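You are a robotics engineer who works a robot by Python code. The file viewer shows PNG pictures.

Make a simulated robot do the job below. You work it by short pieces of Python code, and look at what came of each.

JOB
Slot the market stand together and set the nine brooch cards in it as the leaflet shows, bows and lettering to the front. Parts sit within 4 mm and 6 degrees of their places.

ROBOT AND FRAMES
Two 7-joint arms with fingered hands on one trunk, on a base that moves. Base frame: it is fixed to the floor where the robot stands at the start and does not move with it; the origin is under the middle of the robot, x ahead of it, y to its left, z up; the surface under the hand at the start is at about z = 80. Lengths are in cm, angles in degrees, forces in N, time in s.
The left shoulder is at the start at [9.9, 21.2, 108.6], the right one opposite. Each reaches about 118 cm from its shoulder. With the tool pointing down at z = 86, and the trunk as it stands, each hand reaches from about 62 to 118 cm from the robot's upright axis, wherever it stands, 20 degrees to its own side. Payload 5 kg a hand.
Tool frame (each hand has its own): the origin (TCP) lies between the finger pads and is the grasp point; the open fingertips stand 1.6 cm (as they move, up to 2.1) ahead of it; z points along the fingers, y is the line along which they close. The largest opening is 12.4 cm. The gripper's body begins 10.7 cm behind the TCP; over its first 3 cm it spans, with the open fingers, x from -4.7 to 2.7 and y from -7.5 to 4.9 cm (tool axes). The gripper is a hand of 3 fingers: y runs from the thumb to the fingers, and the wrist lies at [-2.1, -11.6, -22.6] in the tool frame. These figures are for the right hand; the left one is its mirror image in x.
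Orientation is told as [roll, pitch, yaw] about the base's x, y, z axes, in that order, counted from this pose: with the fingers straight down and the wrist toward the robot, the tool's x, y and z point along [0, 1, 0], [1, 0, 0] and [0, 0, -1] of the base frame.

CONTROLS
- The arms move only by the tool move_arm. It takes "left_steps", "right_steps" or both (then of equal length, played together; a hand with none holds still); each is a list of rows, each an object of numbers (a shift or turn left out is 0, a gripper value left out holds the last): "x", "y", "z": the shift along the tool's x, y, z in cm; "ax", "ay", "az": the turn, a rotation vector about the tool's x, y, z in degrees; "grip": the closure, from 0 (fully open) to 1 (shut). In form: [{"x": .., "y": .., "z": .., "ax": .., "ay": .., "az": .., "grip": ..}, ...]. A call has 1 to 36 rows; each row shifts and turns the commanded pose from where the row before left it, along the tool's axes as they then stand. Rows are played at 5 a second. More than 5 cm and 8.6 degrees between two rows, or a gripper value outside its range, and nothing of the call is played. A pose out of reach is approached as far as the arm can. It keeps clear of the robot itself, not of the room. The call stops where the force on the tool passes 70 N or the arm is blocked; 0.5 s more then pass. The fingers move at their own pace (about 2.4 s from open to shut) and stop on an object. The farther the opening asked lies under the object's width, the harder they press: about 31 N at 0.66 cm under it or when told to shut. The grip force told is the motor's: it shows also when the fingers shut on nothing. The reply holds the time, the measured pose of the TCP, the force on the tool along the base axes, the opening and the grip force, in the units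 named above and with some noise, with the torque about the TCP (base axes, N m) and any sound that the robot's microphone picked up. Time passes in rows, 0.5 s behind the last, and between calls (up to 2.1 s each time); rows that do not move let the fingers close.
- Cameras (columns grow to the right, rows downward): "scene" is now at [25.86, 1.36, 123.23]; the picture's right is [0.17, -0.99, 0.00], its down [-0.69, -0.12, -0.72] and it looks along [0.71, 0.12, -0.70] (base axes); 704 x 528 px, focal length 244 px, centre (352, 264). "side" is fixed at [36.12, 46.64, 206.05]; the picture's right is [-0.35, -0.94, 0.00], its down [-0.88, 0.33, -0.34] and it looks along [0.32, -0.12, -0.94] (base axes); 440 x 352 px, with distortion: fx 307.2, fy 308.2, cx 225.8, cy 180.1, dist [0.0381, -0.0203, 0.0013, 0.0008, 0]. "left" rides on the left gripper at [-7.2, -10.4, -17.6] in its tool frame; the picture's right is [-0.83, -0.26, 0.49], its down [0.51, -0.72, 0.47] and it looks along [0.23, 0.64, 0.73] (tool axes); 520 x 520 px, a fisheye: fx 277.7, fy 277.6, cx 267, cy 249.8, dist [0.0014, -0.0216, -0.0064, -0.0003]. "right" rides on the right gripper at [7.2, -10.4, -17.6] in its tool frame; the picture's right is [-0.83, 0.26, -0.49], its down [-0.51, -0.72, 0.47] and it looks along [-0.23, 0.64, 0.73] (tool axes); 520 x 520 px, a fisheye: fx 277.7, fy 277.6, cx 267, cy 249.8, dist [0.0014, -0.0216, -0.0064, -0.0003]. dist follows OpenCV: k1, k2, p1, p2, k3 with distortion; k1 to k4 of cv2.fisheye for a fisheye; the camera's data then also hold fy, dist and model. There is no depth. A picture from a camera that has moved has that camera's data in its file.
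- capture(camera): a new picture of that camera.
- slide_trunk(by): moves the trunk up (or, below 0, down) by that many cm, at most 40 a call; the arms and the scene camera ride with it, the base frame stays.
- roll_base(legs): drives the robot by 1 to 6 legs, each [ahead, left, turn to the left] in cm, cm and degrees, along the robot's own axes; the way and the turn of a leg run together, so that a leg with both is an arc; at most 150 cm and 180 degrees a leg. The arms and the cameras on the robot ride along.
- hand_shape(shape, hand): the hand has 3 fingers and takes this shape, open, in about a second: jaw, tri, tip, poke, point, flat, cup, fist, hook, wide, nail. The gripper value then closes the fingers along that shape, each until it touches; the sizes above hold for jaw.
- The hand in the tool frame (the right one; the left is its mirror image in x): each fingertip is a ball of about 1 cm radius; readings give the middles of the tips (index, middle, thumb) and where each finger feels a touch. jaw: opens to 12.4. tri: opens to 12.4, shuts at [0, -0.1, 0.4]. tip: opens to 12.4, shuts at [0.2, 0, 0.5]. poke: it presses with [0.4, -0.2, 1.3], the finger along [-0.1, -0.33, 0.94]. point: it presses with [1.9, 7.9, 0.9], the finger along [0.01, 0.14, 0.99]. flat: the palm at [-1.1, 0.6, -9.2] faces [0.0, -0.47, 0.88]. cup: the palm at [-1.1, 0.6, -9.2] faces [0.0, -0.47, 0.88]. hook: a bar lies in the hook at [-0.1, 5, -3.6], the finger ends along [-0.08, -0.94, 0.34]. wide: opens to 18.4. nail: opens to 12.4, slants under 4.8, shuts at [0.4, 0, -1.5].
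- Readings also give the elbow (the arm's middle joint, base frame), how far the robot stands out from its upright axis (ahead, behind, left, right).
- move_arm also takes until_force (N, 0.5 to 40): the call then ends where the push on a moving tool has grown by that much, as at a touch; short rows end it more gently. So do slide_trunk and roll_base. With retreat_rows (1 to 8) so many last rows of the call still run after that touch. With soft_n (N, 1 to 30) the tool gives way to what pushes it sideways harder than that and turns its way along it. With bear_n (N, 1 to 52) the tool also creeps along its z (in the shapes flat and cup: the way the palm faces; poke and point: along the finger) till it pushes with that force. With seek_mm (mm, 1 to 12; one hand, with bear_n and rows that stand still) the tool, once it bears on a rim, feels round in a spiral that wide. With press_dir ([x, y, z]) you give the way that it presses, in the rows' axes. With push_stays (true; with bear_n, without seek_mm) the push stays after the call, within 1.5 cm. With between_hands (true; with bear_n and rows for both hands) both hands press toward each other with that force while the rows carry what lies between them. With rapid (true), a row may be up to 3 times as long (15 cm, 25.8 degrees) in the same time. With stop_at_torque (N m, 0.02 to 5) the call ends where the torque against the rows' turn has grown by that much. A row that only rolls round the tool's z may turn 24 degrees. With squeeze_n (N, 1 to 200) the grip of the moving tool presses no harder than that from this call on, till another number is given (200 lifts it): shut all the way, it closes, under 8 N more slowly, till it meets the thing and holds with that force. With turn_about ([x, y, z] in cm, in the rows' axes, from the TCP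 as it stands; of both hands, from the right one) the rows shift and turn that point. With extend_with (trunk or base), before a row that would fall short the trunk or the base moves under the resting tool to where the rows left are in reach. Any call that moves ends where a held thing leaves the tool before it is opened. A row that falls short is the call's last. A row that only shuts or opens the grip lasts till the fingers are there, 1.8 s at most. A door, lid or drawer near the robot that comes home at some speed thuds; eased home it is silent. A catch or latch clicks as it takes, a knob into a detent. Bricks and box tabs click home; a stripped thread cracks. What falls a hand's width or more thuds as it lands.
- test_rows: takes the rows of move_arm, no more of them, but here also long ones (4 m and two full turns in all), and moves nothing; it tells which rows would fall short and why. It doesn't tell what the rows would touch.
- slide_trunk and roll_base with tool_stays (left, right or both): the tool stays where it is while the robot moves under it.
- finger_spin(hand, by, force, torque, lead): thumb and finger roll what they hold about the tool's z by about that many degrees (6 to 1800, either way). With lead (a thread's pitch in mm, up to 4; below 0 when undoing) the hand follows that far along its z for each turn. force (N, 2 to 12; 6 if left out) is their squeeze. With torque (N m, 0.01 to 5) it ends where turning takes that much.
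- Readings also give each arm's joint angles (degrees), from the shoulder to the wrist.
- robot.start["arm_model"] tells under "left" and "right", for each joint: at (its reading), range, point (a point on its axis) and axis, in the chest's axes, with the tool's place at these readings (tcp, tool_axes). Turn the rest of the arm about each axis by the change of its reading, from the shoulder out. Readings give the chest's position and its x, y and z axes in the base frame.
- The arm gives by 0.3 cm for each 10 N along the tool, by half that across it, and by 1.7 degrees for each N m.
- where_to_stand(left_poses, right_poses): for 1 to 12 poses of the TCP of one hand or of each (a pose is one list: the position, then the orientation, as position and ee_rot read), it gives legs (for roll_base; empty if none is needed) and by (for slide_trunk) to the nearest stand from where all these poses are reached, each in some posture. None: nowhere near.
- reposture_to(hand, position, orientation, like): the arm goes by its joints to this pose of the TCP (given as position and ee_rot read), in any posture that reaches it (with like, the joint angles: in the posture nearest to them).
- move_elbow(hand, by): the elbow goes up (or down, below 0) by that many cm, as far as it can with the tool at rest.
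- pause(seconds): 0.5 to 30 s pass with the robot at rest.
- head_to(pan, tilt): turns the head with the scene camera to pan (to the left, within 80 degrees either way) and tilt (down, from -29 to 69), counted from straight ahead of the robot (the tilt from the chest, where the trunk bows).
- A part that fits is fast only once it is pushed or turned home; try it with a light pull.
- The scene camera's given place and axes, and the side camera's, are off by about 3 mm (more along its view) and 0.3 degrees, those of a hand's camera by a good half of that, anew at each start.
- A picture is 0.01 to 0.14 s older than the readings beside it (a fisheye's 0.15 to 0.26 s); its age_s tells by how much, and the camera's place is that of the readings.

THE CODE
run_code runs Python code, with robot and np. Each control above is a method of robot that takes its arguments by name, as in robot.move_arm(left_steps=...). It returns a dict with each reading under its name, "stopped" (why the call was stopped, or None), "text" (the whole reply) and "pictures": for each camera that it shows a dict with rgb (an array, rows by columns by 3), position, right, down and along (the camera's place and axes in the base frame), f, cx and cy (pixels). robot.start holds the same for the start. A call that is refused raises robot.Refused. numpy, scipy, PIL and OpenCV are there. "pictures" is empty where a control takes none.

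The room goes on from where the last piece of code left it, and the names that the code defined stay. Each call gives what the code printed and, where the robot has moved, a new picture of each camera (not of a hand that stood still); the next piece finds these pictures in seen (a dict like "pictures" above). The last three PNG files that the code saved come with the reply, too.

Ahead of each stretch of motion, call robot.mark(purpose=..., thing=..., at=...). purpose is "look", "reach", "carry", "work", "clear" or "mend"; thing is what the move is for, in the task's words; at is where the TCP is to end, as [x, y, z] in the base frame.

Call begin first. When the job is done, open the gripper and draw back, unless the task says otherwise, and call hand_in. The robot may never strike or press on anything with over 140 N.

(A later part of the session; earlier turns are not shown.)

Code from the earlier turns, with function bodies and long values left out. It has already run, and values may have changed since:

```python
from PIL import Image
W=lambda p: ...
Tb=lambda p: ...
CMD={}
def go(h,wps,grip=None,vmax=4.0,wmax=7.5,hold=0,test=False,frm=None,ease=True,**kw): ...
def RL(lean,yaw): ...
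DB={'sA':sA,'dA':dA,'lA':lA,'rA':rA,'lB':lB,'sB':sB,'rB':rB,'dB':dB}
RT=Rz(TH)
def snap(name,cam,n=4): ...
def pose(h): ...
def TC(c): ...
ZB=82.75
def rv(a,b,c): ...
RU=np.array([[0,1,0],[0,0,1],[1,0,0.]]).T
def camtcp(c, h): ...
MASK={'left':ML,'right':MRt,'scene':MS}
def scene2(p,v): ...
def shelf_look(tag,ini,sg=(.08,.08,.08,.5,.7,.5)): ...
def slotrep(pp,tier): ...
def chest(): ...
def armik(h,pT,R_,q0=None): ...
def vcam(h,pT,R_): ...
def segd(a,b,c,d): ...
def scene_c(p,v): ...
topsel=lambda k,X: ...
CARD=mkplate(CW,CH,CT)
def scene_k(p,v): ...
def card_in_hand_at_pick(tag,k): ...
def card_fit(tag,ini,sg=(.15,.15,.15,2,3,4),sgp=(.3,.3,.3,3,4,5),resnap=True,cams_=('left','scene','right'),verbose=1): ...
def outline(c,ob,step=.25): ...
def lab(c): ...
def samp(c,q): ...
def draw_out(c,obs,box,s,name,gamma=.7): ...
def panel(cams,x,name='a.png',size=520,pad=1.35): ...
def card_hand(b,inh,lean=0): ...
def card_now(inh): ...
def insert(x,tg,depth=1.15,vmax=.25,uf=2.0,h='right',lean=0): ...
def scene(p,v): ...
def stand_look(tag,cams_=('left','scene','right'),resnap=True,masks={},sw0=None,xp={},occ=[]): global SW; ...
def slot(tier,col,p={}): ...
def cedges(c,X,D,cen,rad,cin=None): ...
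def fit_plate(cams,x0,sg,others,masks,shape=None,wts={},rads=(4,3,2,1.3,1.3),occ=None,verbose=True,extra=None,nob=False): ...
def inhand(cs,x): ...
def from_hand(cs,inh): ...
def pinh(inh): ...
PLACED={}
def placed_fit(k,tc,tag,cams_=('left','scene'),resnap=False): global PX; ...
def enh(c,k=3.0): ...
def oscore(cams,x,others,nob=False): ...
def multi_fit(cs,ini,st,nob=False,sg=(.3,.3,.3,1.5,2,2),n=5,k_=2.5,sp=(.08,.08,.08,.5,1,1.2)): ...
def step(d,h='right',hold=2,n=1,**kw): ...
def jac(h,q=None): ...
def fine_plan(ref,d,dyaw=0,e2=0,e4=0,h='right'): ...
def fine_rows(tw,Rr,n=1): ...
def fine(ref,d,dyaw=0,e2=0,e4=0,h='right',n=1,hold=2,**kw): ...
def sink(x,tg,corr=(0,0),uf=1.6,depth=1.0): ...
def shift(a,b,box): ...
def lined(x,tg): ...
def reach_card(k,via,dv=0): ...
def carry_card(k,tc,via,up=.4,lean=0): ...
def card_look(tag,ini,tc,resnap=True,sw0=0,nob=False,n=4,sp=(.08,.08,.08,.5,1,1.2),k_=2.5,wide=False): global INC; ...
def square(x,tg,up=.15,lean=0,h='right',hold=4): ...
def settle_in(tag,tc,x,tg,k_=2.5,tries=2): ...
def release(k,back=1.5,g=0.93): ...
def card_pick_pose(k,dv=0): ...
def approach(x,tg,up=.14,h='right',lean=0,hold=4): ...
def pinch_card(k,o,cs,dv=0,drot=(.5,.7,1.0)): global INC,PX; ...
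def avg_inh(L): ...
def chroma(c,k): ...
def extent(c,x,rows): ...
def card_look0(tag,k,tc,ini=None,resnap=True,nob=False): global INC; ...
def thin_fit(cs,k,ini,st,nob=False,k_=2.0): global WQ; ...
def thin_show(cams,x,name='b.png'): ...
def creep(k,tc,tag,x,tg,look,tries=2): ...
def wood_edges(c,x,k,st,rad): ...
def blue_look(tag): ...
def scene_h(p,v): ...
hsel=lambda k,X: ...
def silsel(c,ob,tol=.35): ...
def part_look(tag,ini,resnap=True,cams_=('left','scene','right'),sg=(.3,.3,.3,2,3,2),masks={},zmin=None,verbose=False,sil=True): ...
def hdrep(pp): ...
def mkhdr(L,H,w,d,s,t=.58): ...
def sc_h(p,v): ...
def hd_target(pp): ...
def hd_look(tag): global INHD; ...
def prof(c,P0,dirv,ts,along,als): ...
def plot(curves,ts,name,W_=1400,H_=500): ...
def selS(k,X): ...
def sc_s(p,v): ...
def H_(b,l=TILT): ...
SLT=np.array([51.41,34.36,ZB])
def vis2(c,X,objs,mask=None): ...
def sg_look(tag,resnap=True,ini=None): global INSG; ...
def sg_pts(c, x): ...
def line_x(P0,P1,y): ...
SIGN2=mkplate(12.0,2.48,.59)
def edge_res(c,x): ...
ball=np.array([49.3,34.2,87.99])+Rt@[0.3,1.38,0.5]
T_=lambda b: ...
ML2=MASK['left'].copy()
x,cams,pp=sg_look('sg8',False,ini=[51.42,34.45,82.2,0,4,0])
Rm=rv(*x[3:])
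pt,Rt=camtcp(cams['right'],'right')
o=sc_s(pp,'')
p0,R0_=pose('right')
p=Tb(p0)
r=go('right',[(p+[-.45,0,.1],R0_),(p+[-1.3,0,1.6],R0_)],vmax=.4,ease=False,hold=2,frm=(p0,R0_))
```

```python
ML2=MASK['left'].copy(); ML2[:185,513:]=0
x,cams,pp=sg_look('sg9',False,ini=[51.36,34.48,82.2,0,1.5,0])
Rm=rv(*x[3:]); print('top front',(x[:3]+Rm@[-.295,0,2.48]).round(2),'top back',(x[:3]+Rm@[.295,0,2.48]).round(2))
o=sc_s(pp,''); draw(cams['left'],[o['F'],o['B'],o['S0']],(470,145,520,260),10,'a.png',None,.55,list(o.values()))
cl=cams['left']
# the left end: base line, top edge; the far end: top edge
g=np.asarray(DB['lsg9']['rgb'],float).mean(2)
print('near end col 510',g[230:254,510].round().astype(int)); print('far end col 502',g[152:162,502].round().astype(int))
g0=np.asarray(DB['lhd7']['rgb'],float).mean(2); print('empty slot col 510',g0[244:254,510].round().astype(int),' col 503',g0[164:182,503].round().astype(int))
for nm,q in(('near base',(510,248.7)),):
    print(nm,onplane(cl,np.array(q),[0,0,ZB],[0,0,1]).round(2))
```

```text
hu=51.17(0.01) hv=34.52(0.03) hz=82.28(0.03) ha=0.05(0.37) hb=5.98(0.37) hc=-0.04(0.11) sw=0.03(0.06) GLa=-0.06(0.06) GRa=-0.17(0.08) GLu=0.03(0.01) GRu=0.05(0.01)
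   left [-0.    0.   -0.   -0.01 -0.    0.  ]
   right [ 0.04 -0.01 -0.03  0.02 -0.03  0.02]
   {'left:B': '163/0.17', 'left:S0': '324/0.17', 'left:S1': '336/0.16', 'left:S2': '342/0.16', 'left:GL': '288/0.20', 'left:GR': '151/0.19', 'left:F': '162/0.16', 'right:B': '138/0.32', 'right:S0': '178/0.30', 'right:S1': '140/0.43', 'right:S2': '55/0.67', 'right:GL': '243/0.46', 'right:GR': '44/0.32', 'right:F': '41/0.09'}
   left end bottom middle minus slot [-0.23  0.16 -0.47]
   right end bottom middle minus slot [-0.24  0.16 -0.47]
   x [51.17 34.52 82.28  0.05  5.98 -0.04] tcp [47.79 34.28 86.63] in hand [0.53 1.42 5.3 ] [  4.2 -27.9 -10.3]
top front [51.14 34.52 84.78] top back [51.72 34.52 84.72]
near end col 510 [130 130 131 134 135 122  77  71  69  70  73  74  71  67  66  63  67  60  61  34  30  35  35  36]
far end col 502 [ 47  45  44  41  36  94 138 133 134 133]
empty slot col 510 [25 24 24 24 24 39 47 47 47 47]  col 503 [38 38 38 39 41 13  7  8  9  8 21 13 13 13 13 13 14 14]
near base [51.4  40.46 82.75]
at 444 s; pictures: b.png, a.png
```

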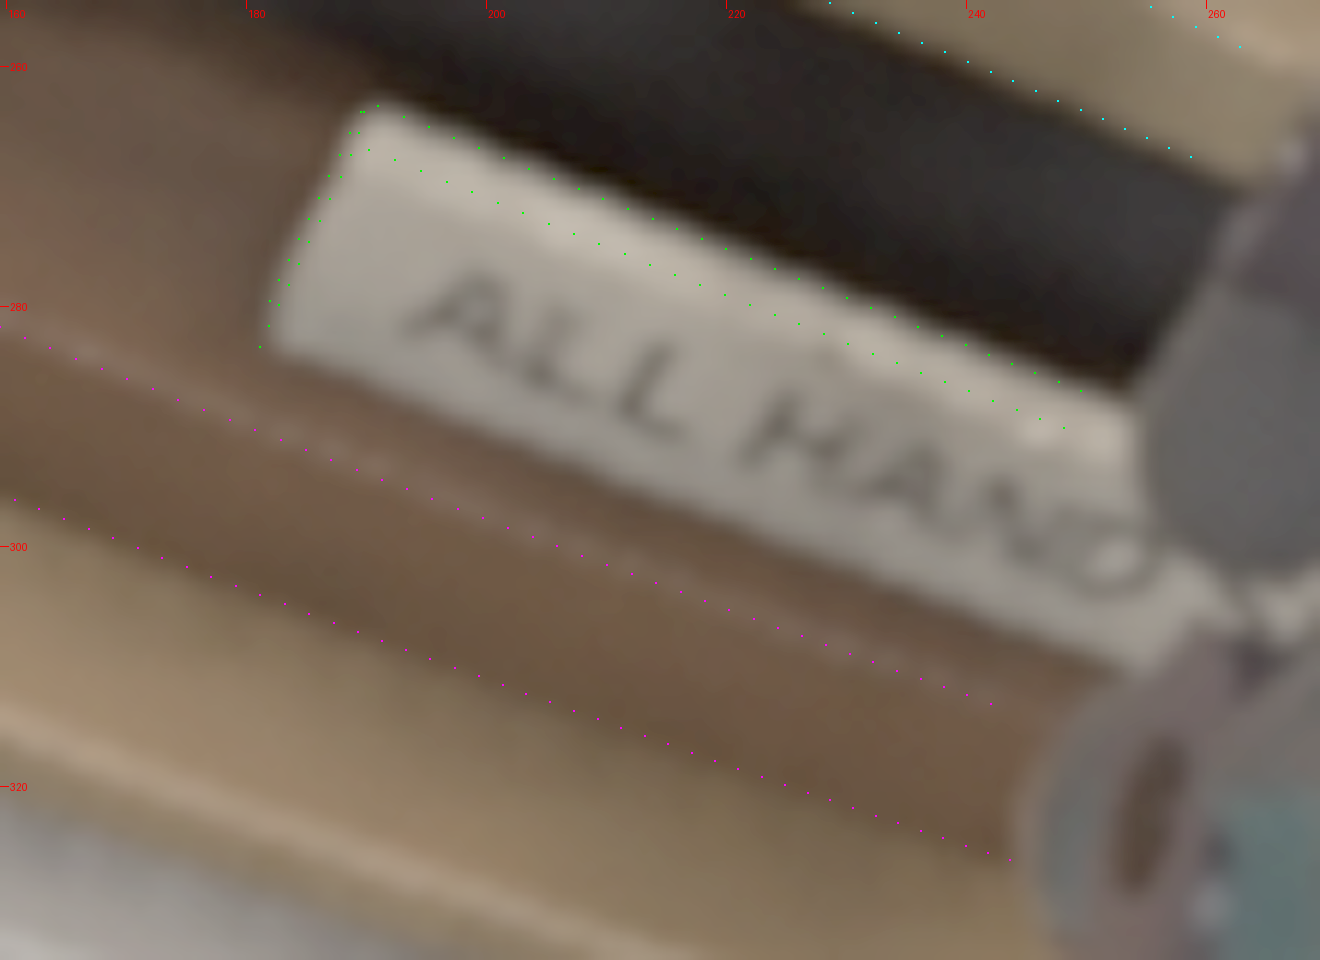

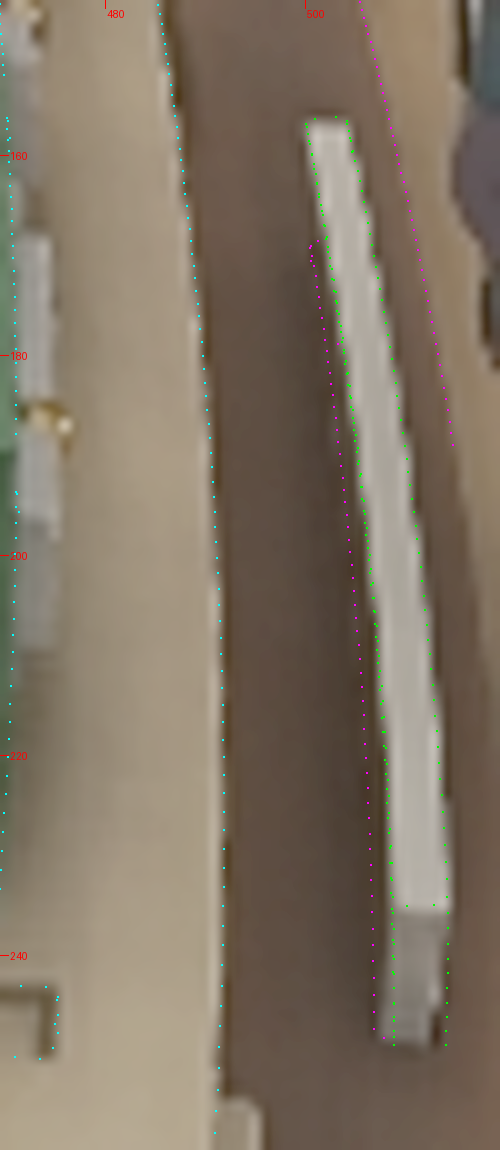

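```python
def col(tag,xc,y0,y1):
    g=np.asarray(DB[tag]['rgb'],float).mean(2); return dict(zip(range(y0,y1),g[y0:y1,xc].round().astype(int).tolist()))
print('sg3 top',col('lsg3',516,225,233)); print('sg3 bot',col('lsg3',510,242,251))
print('sg2 top',col('lsg2',517,224,232)); print('sg2 bot',col('lsg2',511,241,251))
print('sg9 top',col('lsg9',511,232,239)); print('sg9 bot',col('lsg9',510,245,252))
for xc in(502,503,504): print('slot',xc,col('lhd7',xc,166,180))
P=lambda q,v:onplane(cl,np.array(q),[0,v,0],[0,1,0])
for nm,a,b,v in(('sg3',(517,229.2),(510.2,246.0),40.42),('sg2',(517.3,227.8),(510.8,245.1),40.55),('sg9',(511.6,235.4),(510,248.5),40.43)):
    A,B=P(a,v),P(b,v); print(nm,A.round(2),B.round(2),np.linalg.norm(A-B).round(2))
print('far top',P((502.2,156.6),28.43).round(2)); print('slot end',P((503,168.7),28.29).round(2),P((503,173.5),28.29).round(2))
ims=[zoom(DB[t],b,s,None,5,.5) for t,b,s in(('lhd7',(492,160,512,185),28),('lhd3',(492,160,512,185),28),('lsg9',(500,230,520,255),28))]
M_=Image.new('RGB',(1680,700))
for i,im in enumerate(ims): M_.paste(im,(560*i,0))
M_.save('a.png')
res=[]
for k,c in DB.items():
    if c.get('cam') not in('left','right'): continue
    c2=TC(c); d=SLT-c2['position']
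    if d@np.array(c2['along'])/np.linalg.norm(d)>.65: res.append((round(float(np.linalg.norm(d)),1),k,d.round(0).tolist()))
print(sorted(res)[:40])
```

```text
sg3 top {225: 133, 226: 133, 227: 135, 228: 128, 229: 86, 230: 84, 231: 85, 232: 85}
sg3 bot {242: 73, 243: 71, 244: 71, 245: 72, 246: 27, 247: 1, 248: 3, 249: 26, 250: 32}
sg2 top {224: 140, 225: 141, 226: 144, 227: 134, 228: 93, 229: 97, 230: 96, 231: 96}
sg2 bot {241: 83, 242: 81, 243: 77, 244: 83, 245: 57, 246: 8, 247: 2, 248: 3, 249: 23, 250: 33}
sg9 top {232: 128, 233: 129, 234: 130, 235: 124, 236: 85, 237: 73, 238: 74}
sg9 bot {245: 63, 246: 67, 247: 60, 248: 61, 249: 34, 250: 30, 251: 35}
slot 502 {166: 38, 167: 39, 168: 38, 169: 20, 170: 7, 171: 7, 172: 7, 173: 10, 174: 16, 175: 12, 176: 11, 177: 14, 178: 24, 179: 34}
slot 503 {166: 38, 167: 39, 168: 41, 169: 13, 170: 7, 171: 8, 172: 9, 173: 8, 174: 21, 175: 13, 176: 13, 177: 13, 178: 13, 179: 13}
slot 504 {166: 39, 167: 39, 168: 42, 169: 16, 170: 6, 171: 7, 172: 7, 173: 8, 174: 12, 175: 14, 176: 14, 177: 14, 178: 14, 179: 15}
sg3 [50.91 40.42 85.46] [51.42 40.42 83.1 ] 2.41
sg2 [50.92 40.55 85.78] [51.38 40.55 83.4 ] 2.42
sg9 [51.41 40.43 84.61] [51.4  40.43 82.75] 1.86
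far top [51.4  28.43 84.64]
slot end [51.39 28.29 82.75] [51.42 28.29 82.  ]
[(21.8, 'lo', [15.0, 7.0, -14.0]), (21.8, 'lq', [15.0, 8.0, -14.0]), (21.8, 'lr', [15.0, 8.0, -14.0]), (21.9, 'ln', [15.0, 8.0, -14.0]), (21.9, 'lp', [15.0, 8.0, -14.0]), (22.2, 'lw', [10.0, 7.0, -18.0]), (22.2, 'ly', [10.0, 7.0, -19.0]), (22.3, 'lx', [10.0, 7.0, -19.0]), (22.4, 'lv', [10.0, 7.0, -19.0]), (22.7, 'rZ4', [9.0, -8.0, -19.0]), (22.8, 'lu', [10.0, 7.0, -19.0]), (23.0, 'rsg5', [15.0, -9.0, -15.0]), (23.1, 'lm', [15.0, 7.0, -16.0]), (23.1, 'rsg4', [16.0, -9.0, -15.0]), (23.2, 'rsg6', [16.0, -9.0, -15.0]), (23.5, 'rsg3', [15.0, -9.0, -15.0]), (23.7, 'rsg2', [16.0, -9.0, -16.0]), (23.8, 'rZ3', [9.0, -8.0, -20.0]), (24.0, 'rZ2', [8.0, -9.0, -21.0]), (24.5, 'ls', [16.0, 8.0, -17.0]), (24.9, 'lz', [11.0, 7.0, -21.0]), (24.9, 'rZ', [8.0, -9.0, -22.0]), (24.9, 'rsg8', [18.0, -9.0, -15.0]), (25.0, 'rd', [3.0, -9.0, -23.0]), (25.1, 'lA2', [10.0, 12.0, -19.0]), (25.1, 'ls1c', [10.0, 12.0, -19.0]), (25.1, 'zleft', [10.0, 12.0, -19.0]), (25.8, 'rY', [9.0, -8.0, -23.0]), (26.4, 'rc', [3.0, -9.0, -25.0]), (26.4, 'rsg7', [17.0, -9.0, -18.0]), (26.5, 'rblz', [6.0, -3.0, -25.0]), (26.7, 'rsg9', [19.0, -9.0, -17.0]), (27.4, 'rbl3', [6.0, -3.0, -26.0]), (27.7, 'rbl2', [7.0, -3.0, -27.0]), (28.0, 'rrdz', [6.0, -9.0, -26.0]), (28.1, 'rb', [4.0, -8.0, -27.0]), (28.5, 'rh', [-1.0, -8.0, -27.0]), (28.8, 'rrd2', [6.0, -9.0, -27.0]), (28.8, 'rrd4', [6.0, -9.0, -27.0]), (28.8, 'rrd5', [6.0, -9.0, -27.0])]
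at 444 s; pictures: a.png
```

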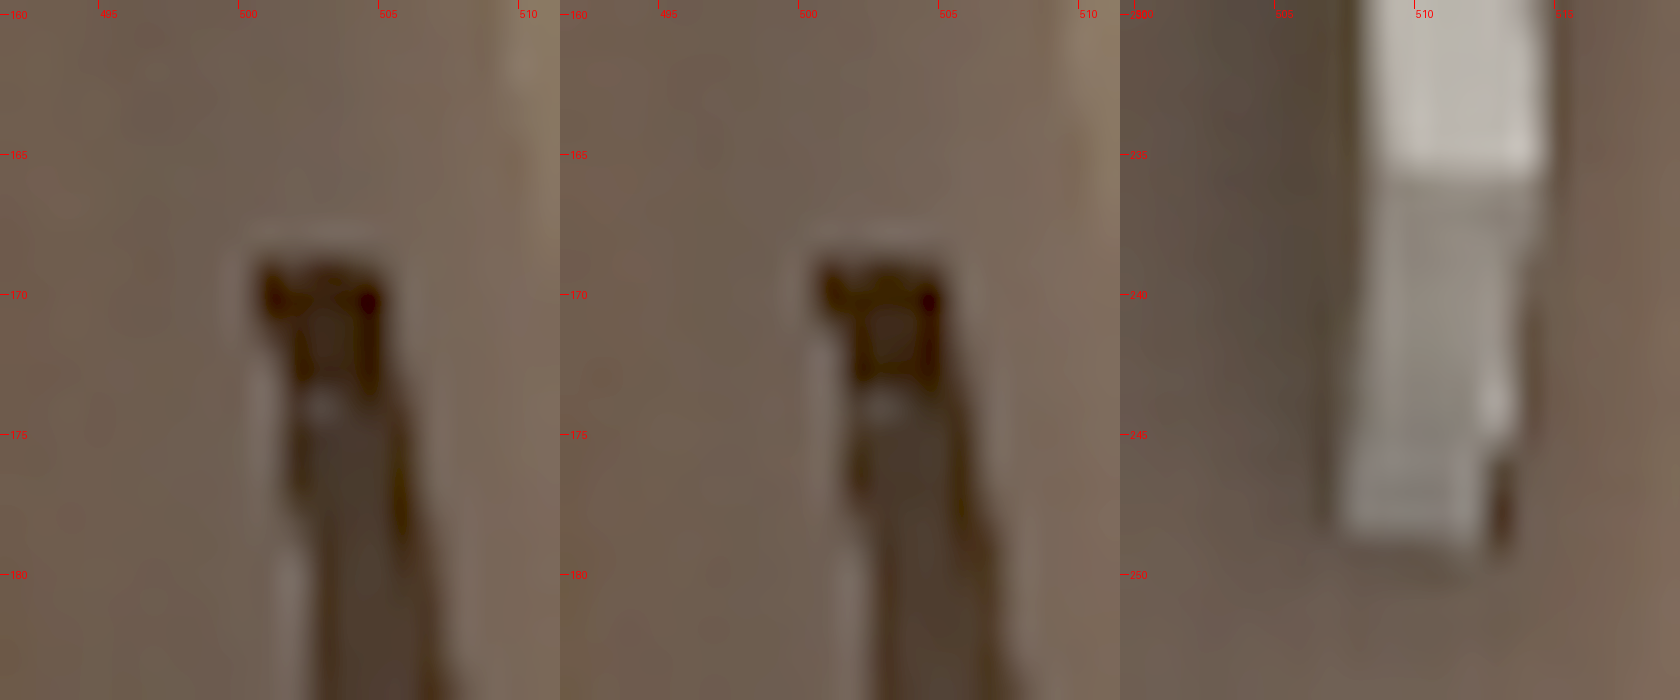

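```python
ts=np.arange(50.4,52.4,.02); cur=[]; ims=[]
for k in['lw','ly','lA2','rZ4','rblz','rrd5']:
    c=TC(DB[k]); d=SLT-c['position']; pr=prof(c,np.array([0,34.4,ZB]),[1,0,0],ts,[0,1,0],np.linspace(-2.5,2.5,61)); cur.append((pr-pr.min())/(pr.max()-pr.min())); print(k,'u shift per cm depth',round(d[0]/-d[2],3))
    V=proj(c,np.array([SLT+[a,b,0] for a in(-1,1) for b in(-7,7)])); x0,y0=np.clip(V.min(0),0,520).astype(int); ims.append(zoom(DB[k],(x0,y0,min(x0+170,520),min(y0+70,520)),5,None,10,.5))
plot(cur,ts,'a.png')
M_=Image.new('RGB',(1700,1050))
for i,im in enumerate(ims): M_.paste(im,(850*(i%2),350*(i//2)))
M_.save('b.png')
```

```text
lw u shift per cm depth 0.535
ly u shift per cm depth 0.534
lA2 u shift per cm depth 0.525
rZ4 u shift per cm depth 0.486
rblz u shift per cm depth 0.255
rrd5 u shift per cm depth 0.222
at 444 s; pictures: a.png, b.png
```

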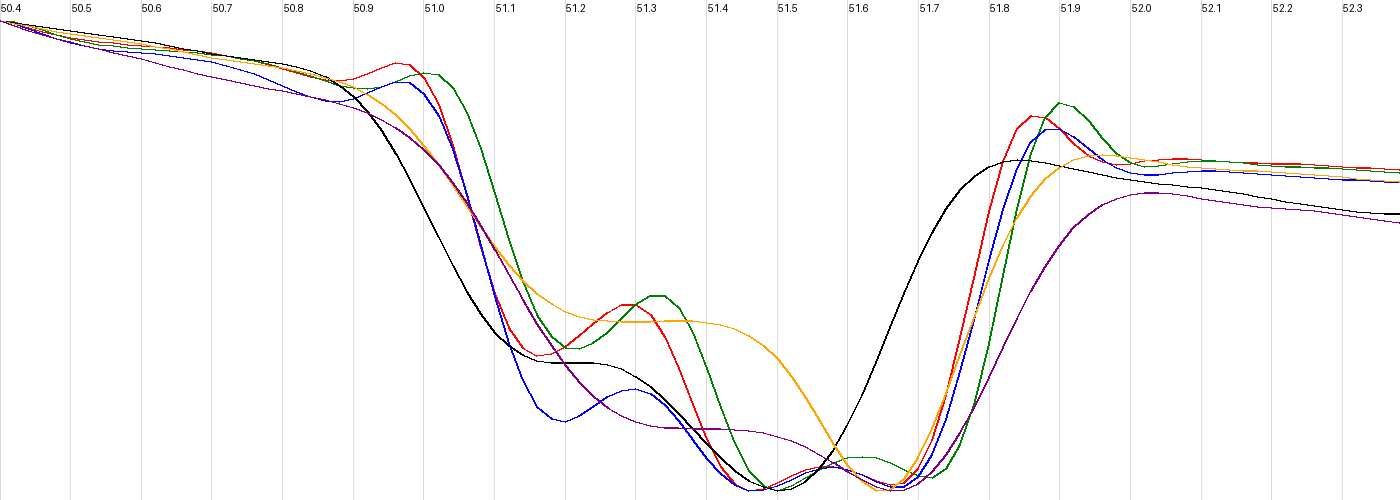

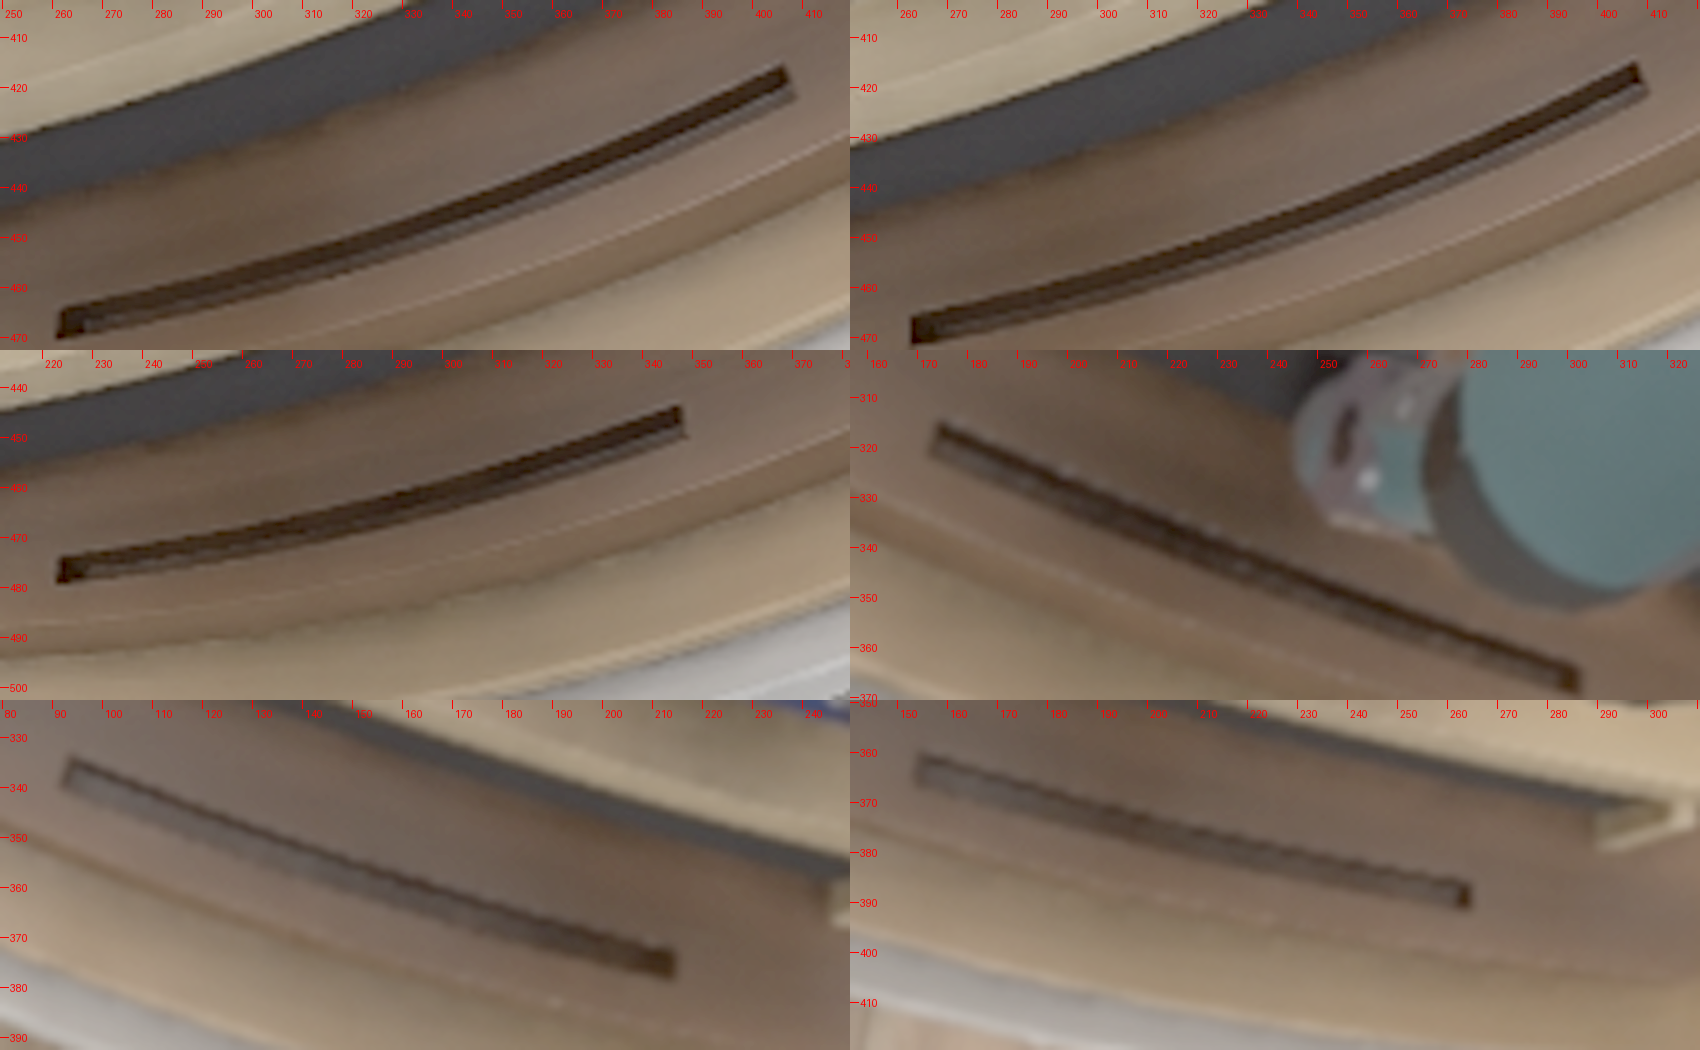

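```python
PLACED['sign']=(SIGN2,np.array([51.44,34.41,82.14]),RU)
p0,R0_=pose('right'); p=Tb(p0)
wps=[(p+[-2.2,-1,3.5],R0_),(np.array([43.5,14,99.]),RL(15,-10))]
go('right',wps,test=True,frm=(p0,R0_))
robot.mark(purpose='clear',thing='market stand',at=list(W(wps[-1][0])))
r=go('right',wps,grip=0.0,vmax=3.2,hold=3,frm=(p0,R0_))
for cm in('right','left','scene'): snap(cm[0]+'fin',cm)
zoom(DB['sfin'],(325,115,465,275),8,'a.png',20,.8); zoom(DB['lfin'],(180,0,520,340),3.6,'b.png',20,.75); zoom(DB['rfin'],(0,60,260,420),3.4,'c.png',20,.75)
```

```text
8 every row is in reach
right fingertips at the last pose, as now bent (base frame): [[47.0, -3.4, 98.9], [43.2, -3.2, 104.3], [44.4, -2.2, 98.3]]
t=446.7 right T [43.33 14.08 98.94] [  2.6 -14.8 -10.4] F [-0.3  0.7  0.2] Fm [-0.05 -0.14 -0.01] gap 11.92 gf 0.1
at 447 s; pictures: scene, right, side, a.png, b.png, c.png
```

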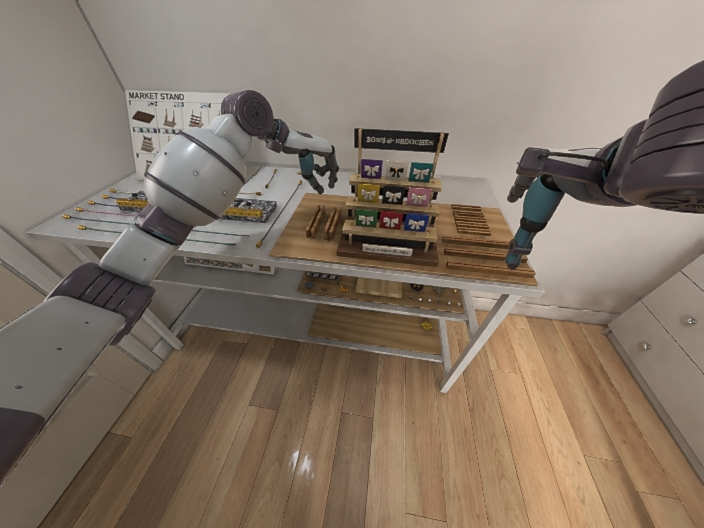

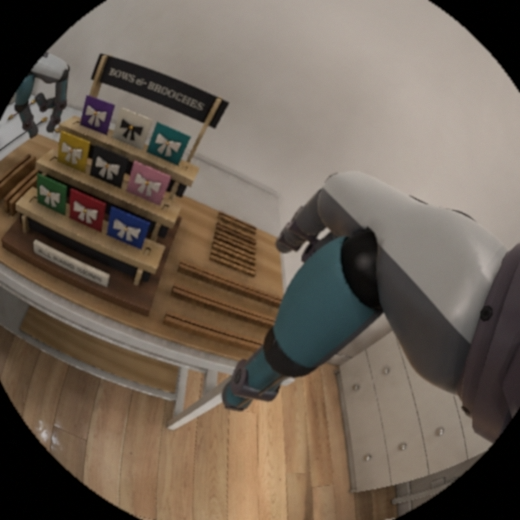

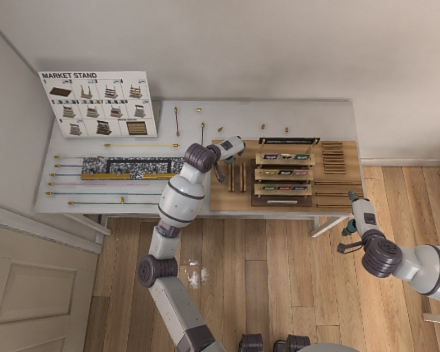

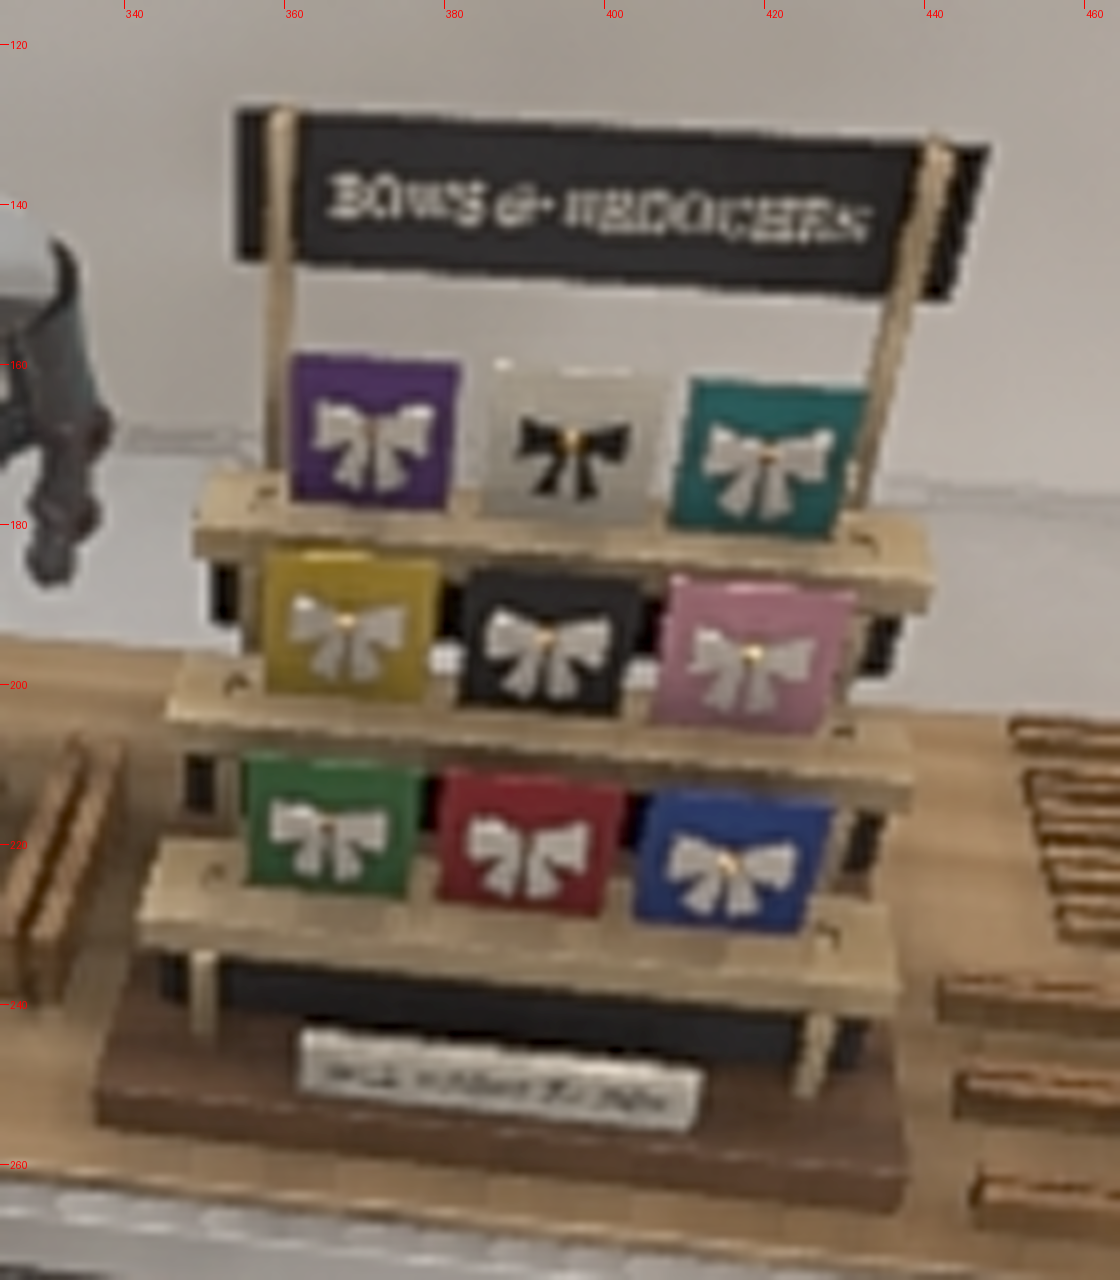

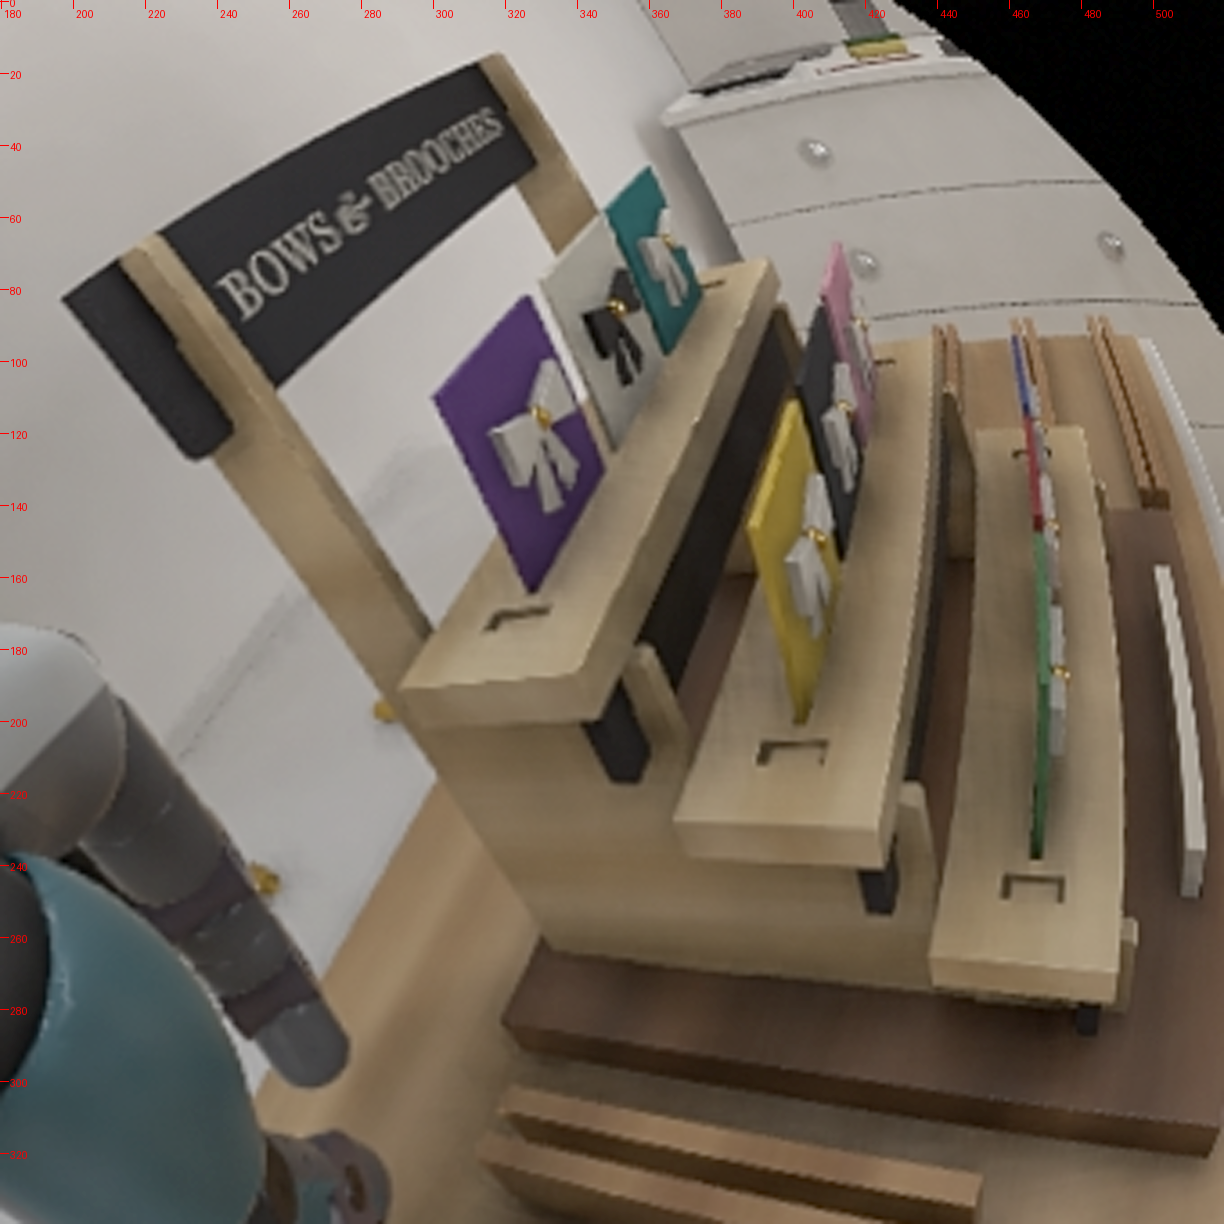

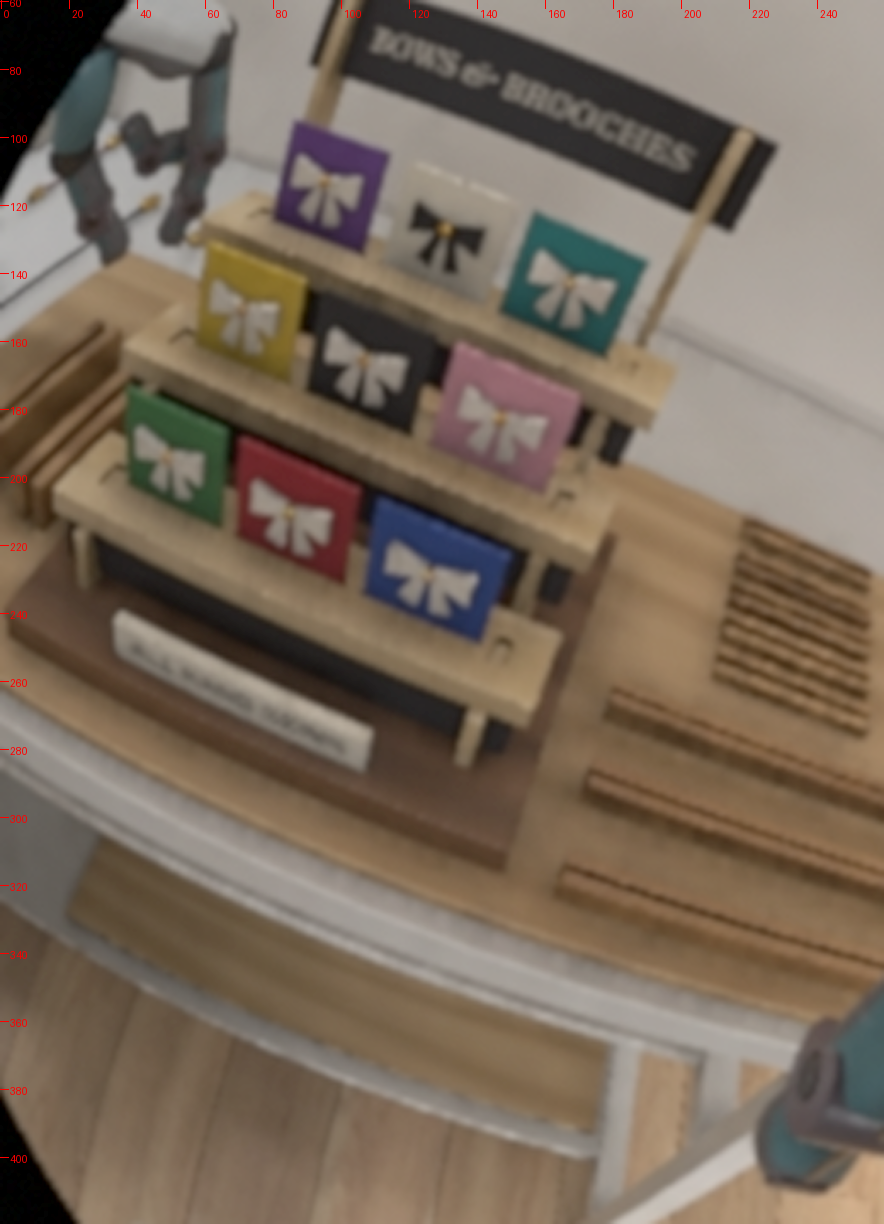

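```python
print(list(PLACED))
MASKF={'left':MASK['left'],'scene':None,'right':np.ones((520,520),np.uint8)}
MASKF['right'][:,255:]=0
HELD=[CARD,RU,[0,0,0]]
xp={}
for t in range(3): xp.update({'S%d_u'%t:(0,.08),'S%d_v'%t:(0,.08),'S%d_z'%t:(0,.06)})
p1,cs=stand_look('fin',resnap=False,masks=MASKF,sw0=0,occ=list(PLACED.values()),xp=xp); print({k:round(float(v),2) for k,v in p1.items()})
PX=99; FIN={}
for k in [k for k in PLACED if k not in('header','sign')]:
    o=PLACED[k]; t=int(round((o[1][0]-55.8)/5)); x0=np.r_[o[1],0,0,0]
    x0[4]=-3.5 if t==0 else np.degrees(Rot.from_matrix(o[2]@RU.T).as_rotvec())[1]
    xx=fit_plate(cs,x0,(.08,.1,.2,1,3,1),list(scene(p1,'').values())+[q for j,q in PLACED.items() if j!=k],MASKF,shape=CARD,wts={'scene':.5},nob=True,rads=(2.5,2,1.3,1.3),verbose=False)
    FIN[k]=(CARD,xx[:3],rv(*xx[3:])@RU); S_=scene(p1,'')['S%d'%t]
    print(k,'foot minus shelf top centre',(xx[:3]-S_[1]-[0,0,.56]).round(2),'tilts',xx[3:].round(1))
allo=list(scene(p1,'').values())+list(FIN.values())
draw(cs['left'],list(FIN.values()),(290,35,490,250),6,'a.png',None,.75,allo)
draw(cs['right'],list(FIN.values()),(20,85,200,260),7,'b.png',None,.75,allo)
res=[]
for k,c in DB.items():
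    if c.get('cam')=='left' or k[0]=='l': res.append((k,Tb(np.array(c['position'])).round(0).tolist()))
print(res[:16])
```

```text
['purple', 'white', 'teal', 'yellow', 'black', 'pink', 'green', 'red', 'blue', 'header', 'sign']
{'sw': 0.01, 'GLa': 0.0, 'GRa': -0.03, 'GLu': 0.04, 'GRu': 0.06, 'S0_v': -0.02, 'S0_u': 0.02, 'S1_v': -0.03, 'S1_u': 0.01, 'S2_v': -0.01, 'S2_u': 0.0, 'S0_z': -0.02, 'S1_z': -0.01, 'S2_z': -0.01}
purple foot minus shelf top centre [ 0.06  6.07 -0.96] tilts [ 0.1 -4.6  0.1]
white foot minus shelf top centre [ 0.06 -0.1  -1.12] tilts [ 0.7 -4.5 -0.7]
teal foot minus shelf top centre [ 0.06 -5.93 -0.97] tilts [ 0.1 -4.5 -0.1]
yellow foot minus shelf top centre [ 0.01  6.02 -0.77] tilts [ 0.5 -4.5 -0.5]
black foot minus shelf top centre [-0.01 -0.03 -0.91] tilts [-0.2 -4.6 -0.7]
pink foot minus shelf top centre [-0.05 -6.05 -1.01] tilts [ 0.4 -0.7  0.9]
green foot minus shelf top centre [ 0.05  5.88 -0.75] tilts [ 0.7 -4.8 -1.3]
red foot minus shelf top centre [-0.02 -0.08 -0.8 ] tilts [ 0.1 -3.5 -1. ]
blue foot minus shelf top centre [-0.01 -6.05 -0.83] tilts [ 0.2 -3.8 -0.4]
[('lA', [32.0, 41.0, 122.0]), ('lB', [58.0, 99.0, 114.0]), ('lC', [46.0, 77.0, 114.0]), ('lD', [50.0, 61.0, 111.0]), ('lD2', [50.0, 61.0, 111.0]), ('lE', [50.0, 61.0, 111.0]), ('lF', [53.0, 61.0, 105.0]), ('lG', [53.0, 61.0, 105.0]), ('lH', [53.0, 61.0, 105.0]), ('lI', [51.0, 35.0, 108.0]), ('lJ', [52.0, 36.0, 107.0]), ('lK', [52.0, 36.0, 107.0]), ('lL', [53.0, 37.0, 107.0]), ('lM', [53.0, 37.0, 107.0]), ('lN', [53.0, 37.0, 105.0]), ('lO', [50.0, 66.0, 111.0])]
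at 447 s; pictures: a.png, b.png
```

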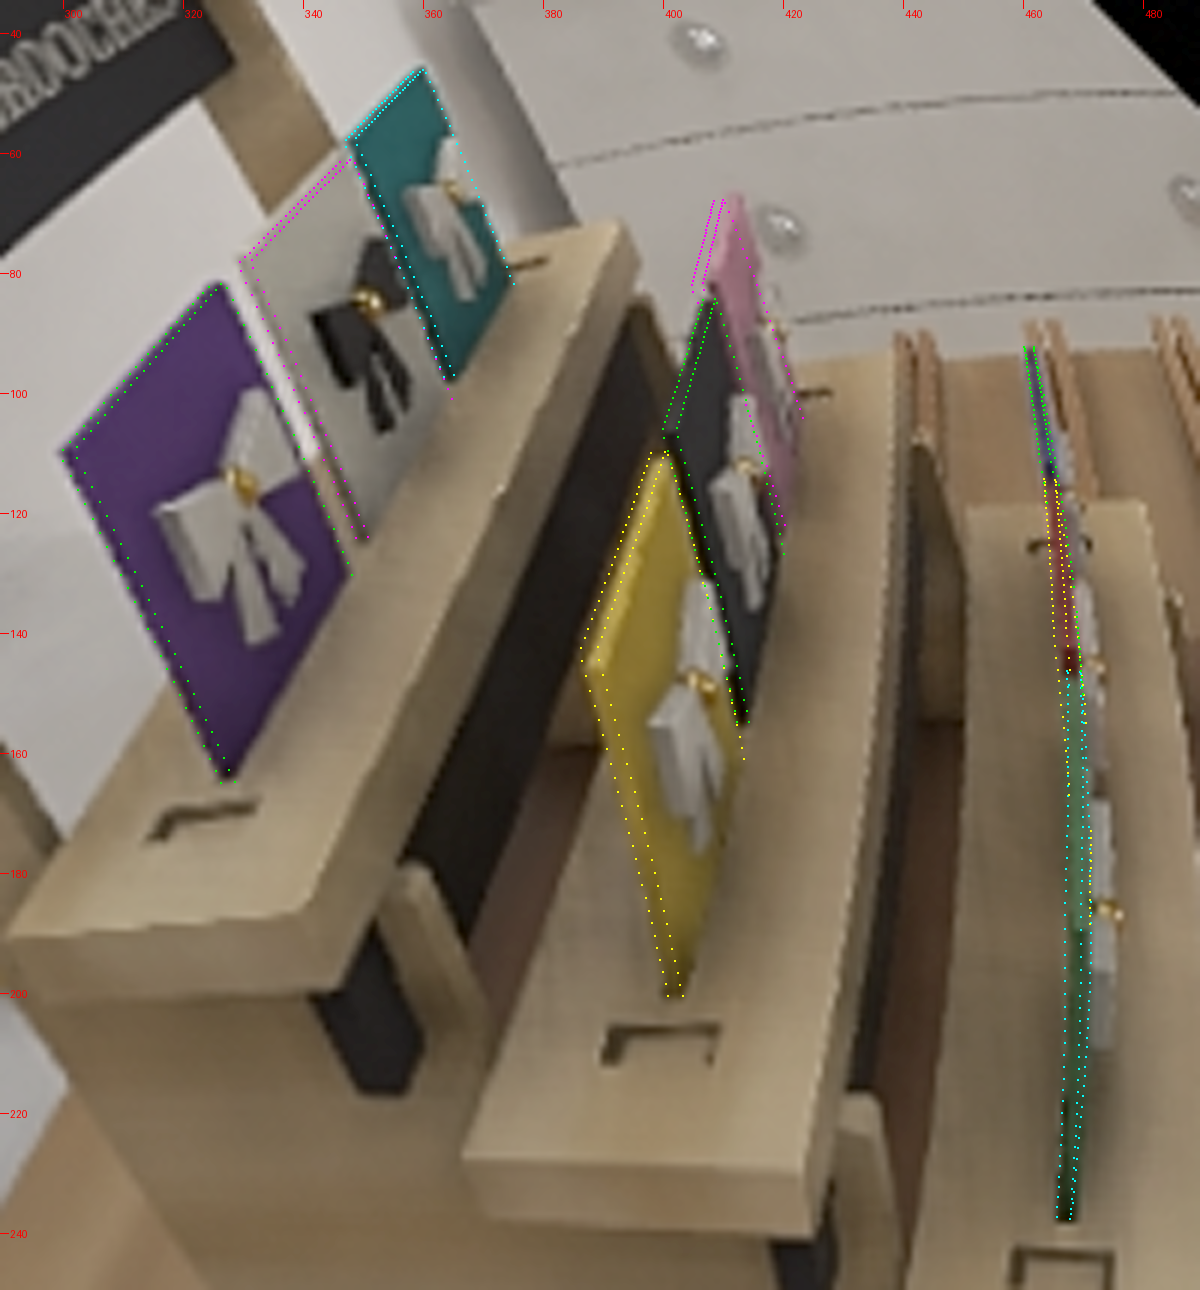

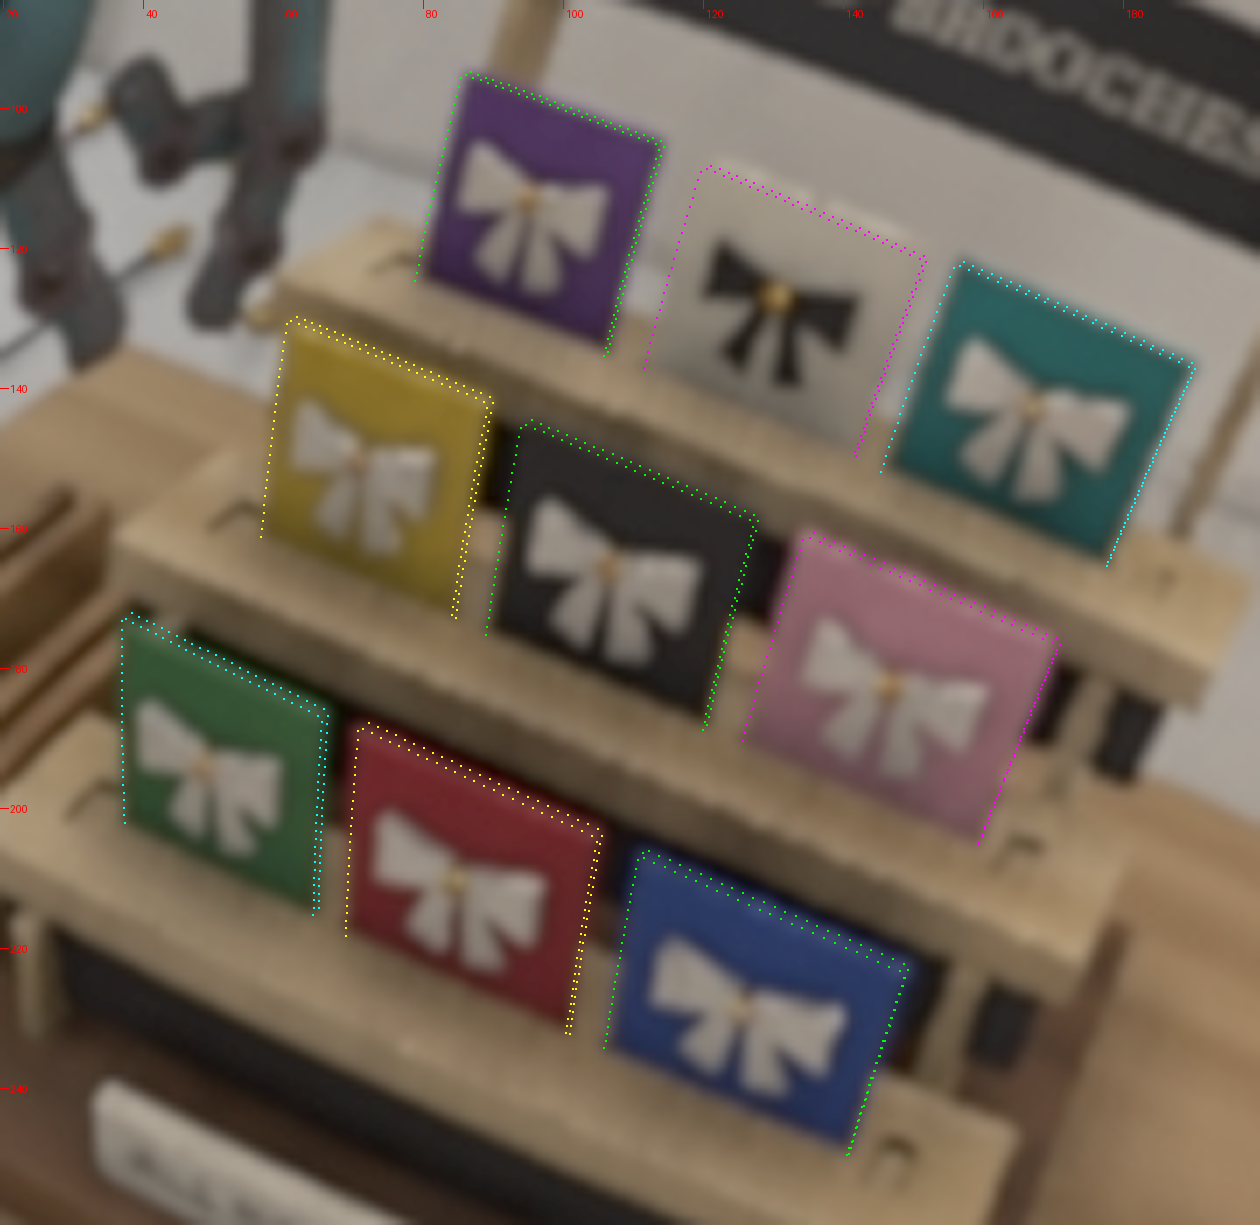

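```python
zoom(DB['lB'],(0,0,520,520),3,'a.png',20,.9)
zoom(DB['dA'],(30,60,165,145),10,'b.png',20,1.0)
def half(t): return zoom(DB[t],(440,80,520,260),5,None,20,.7)
M_=Image.new('RGB',(1200,900))
for i,t in enumerate(['lblz','lhd7','lfin']): M_.paste(half(t),(400*i,0))
M_.save('c.png')
```

```text
at 447 s; pictures: a.png, b.png, c.png
```

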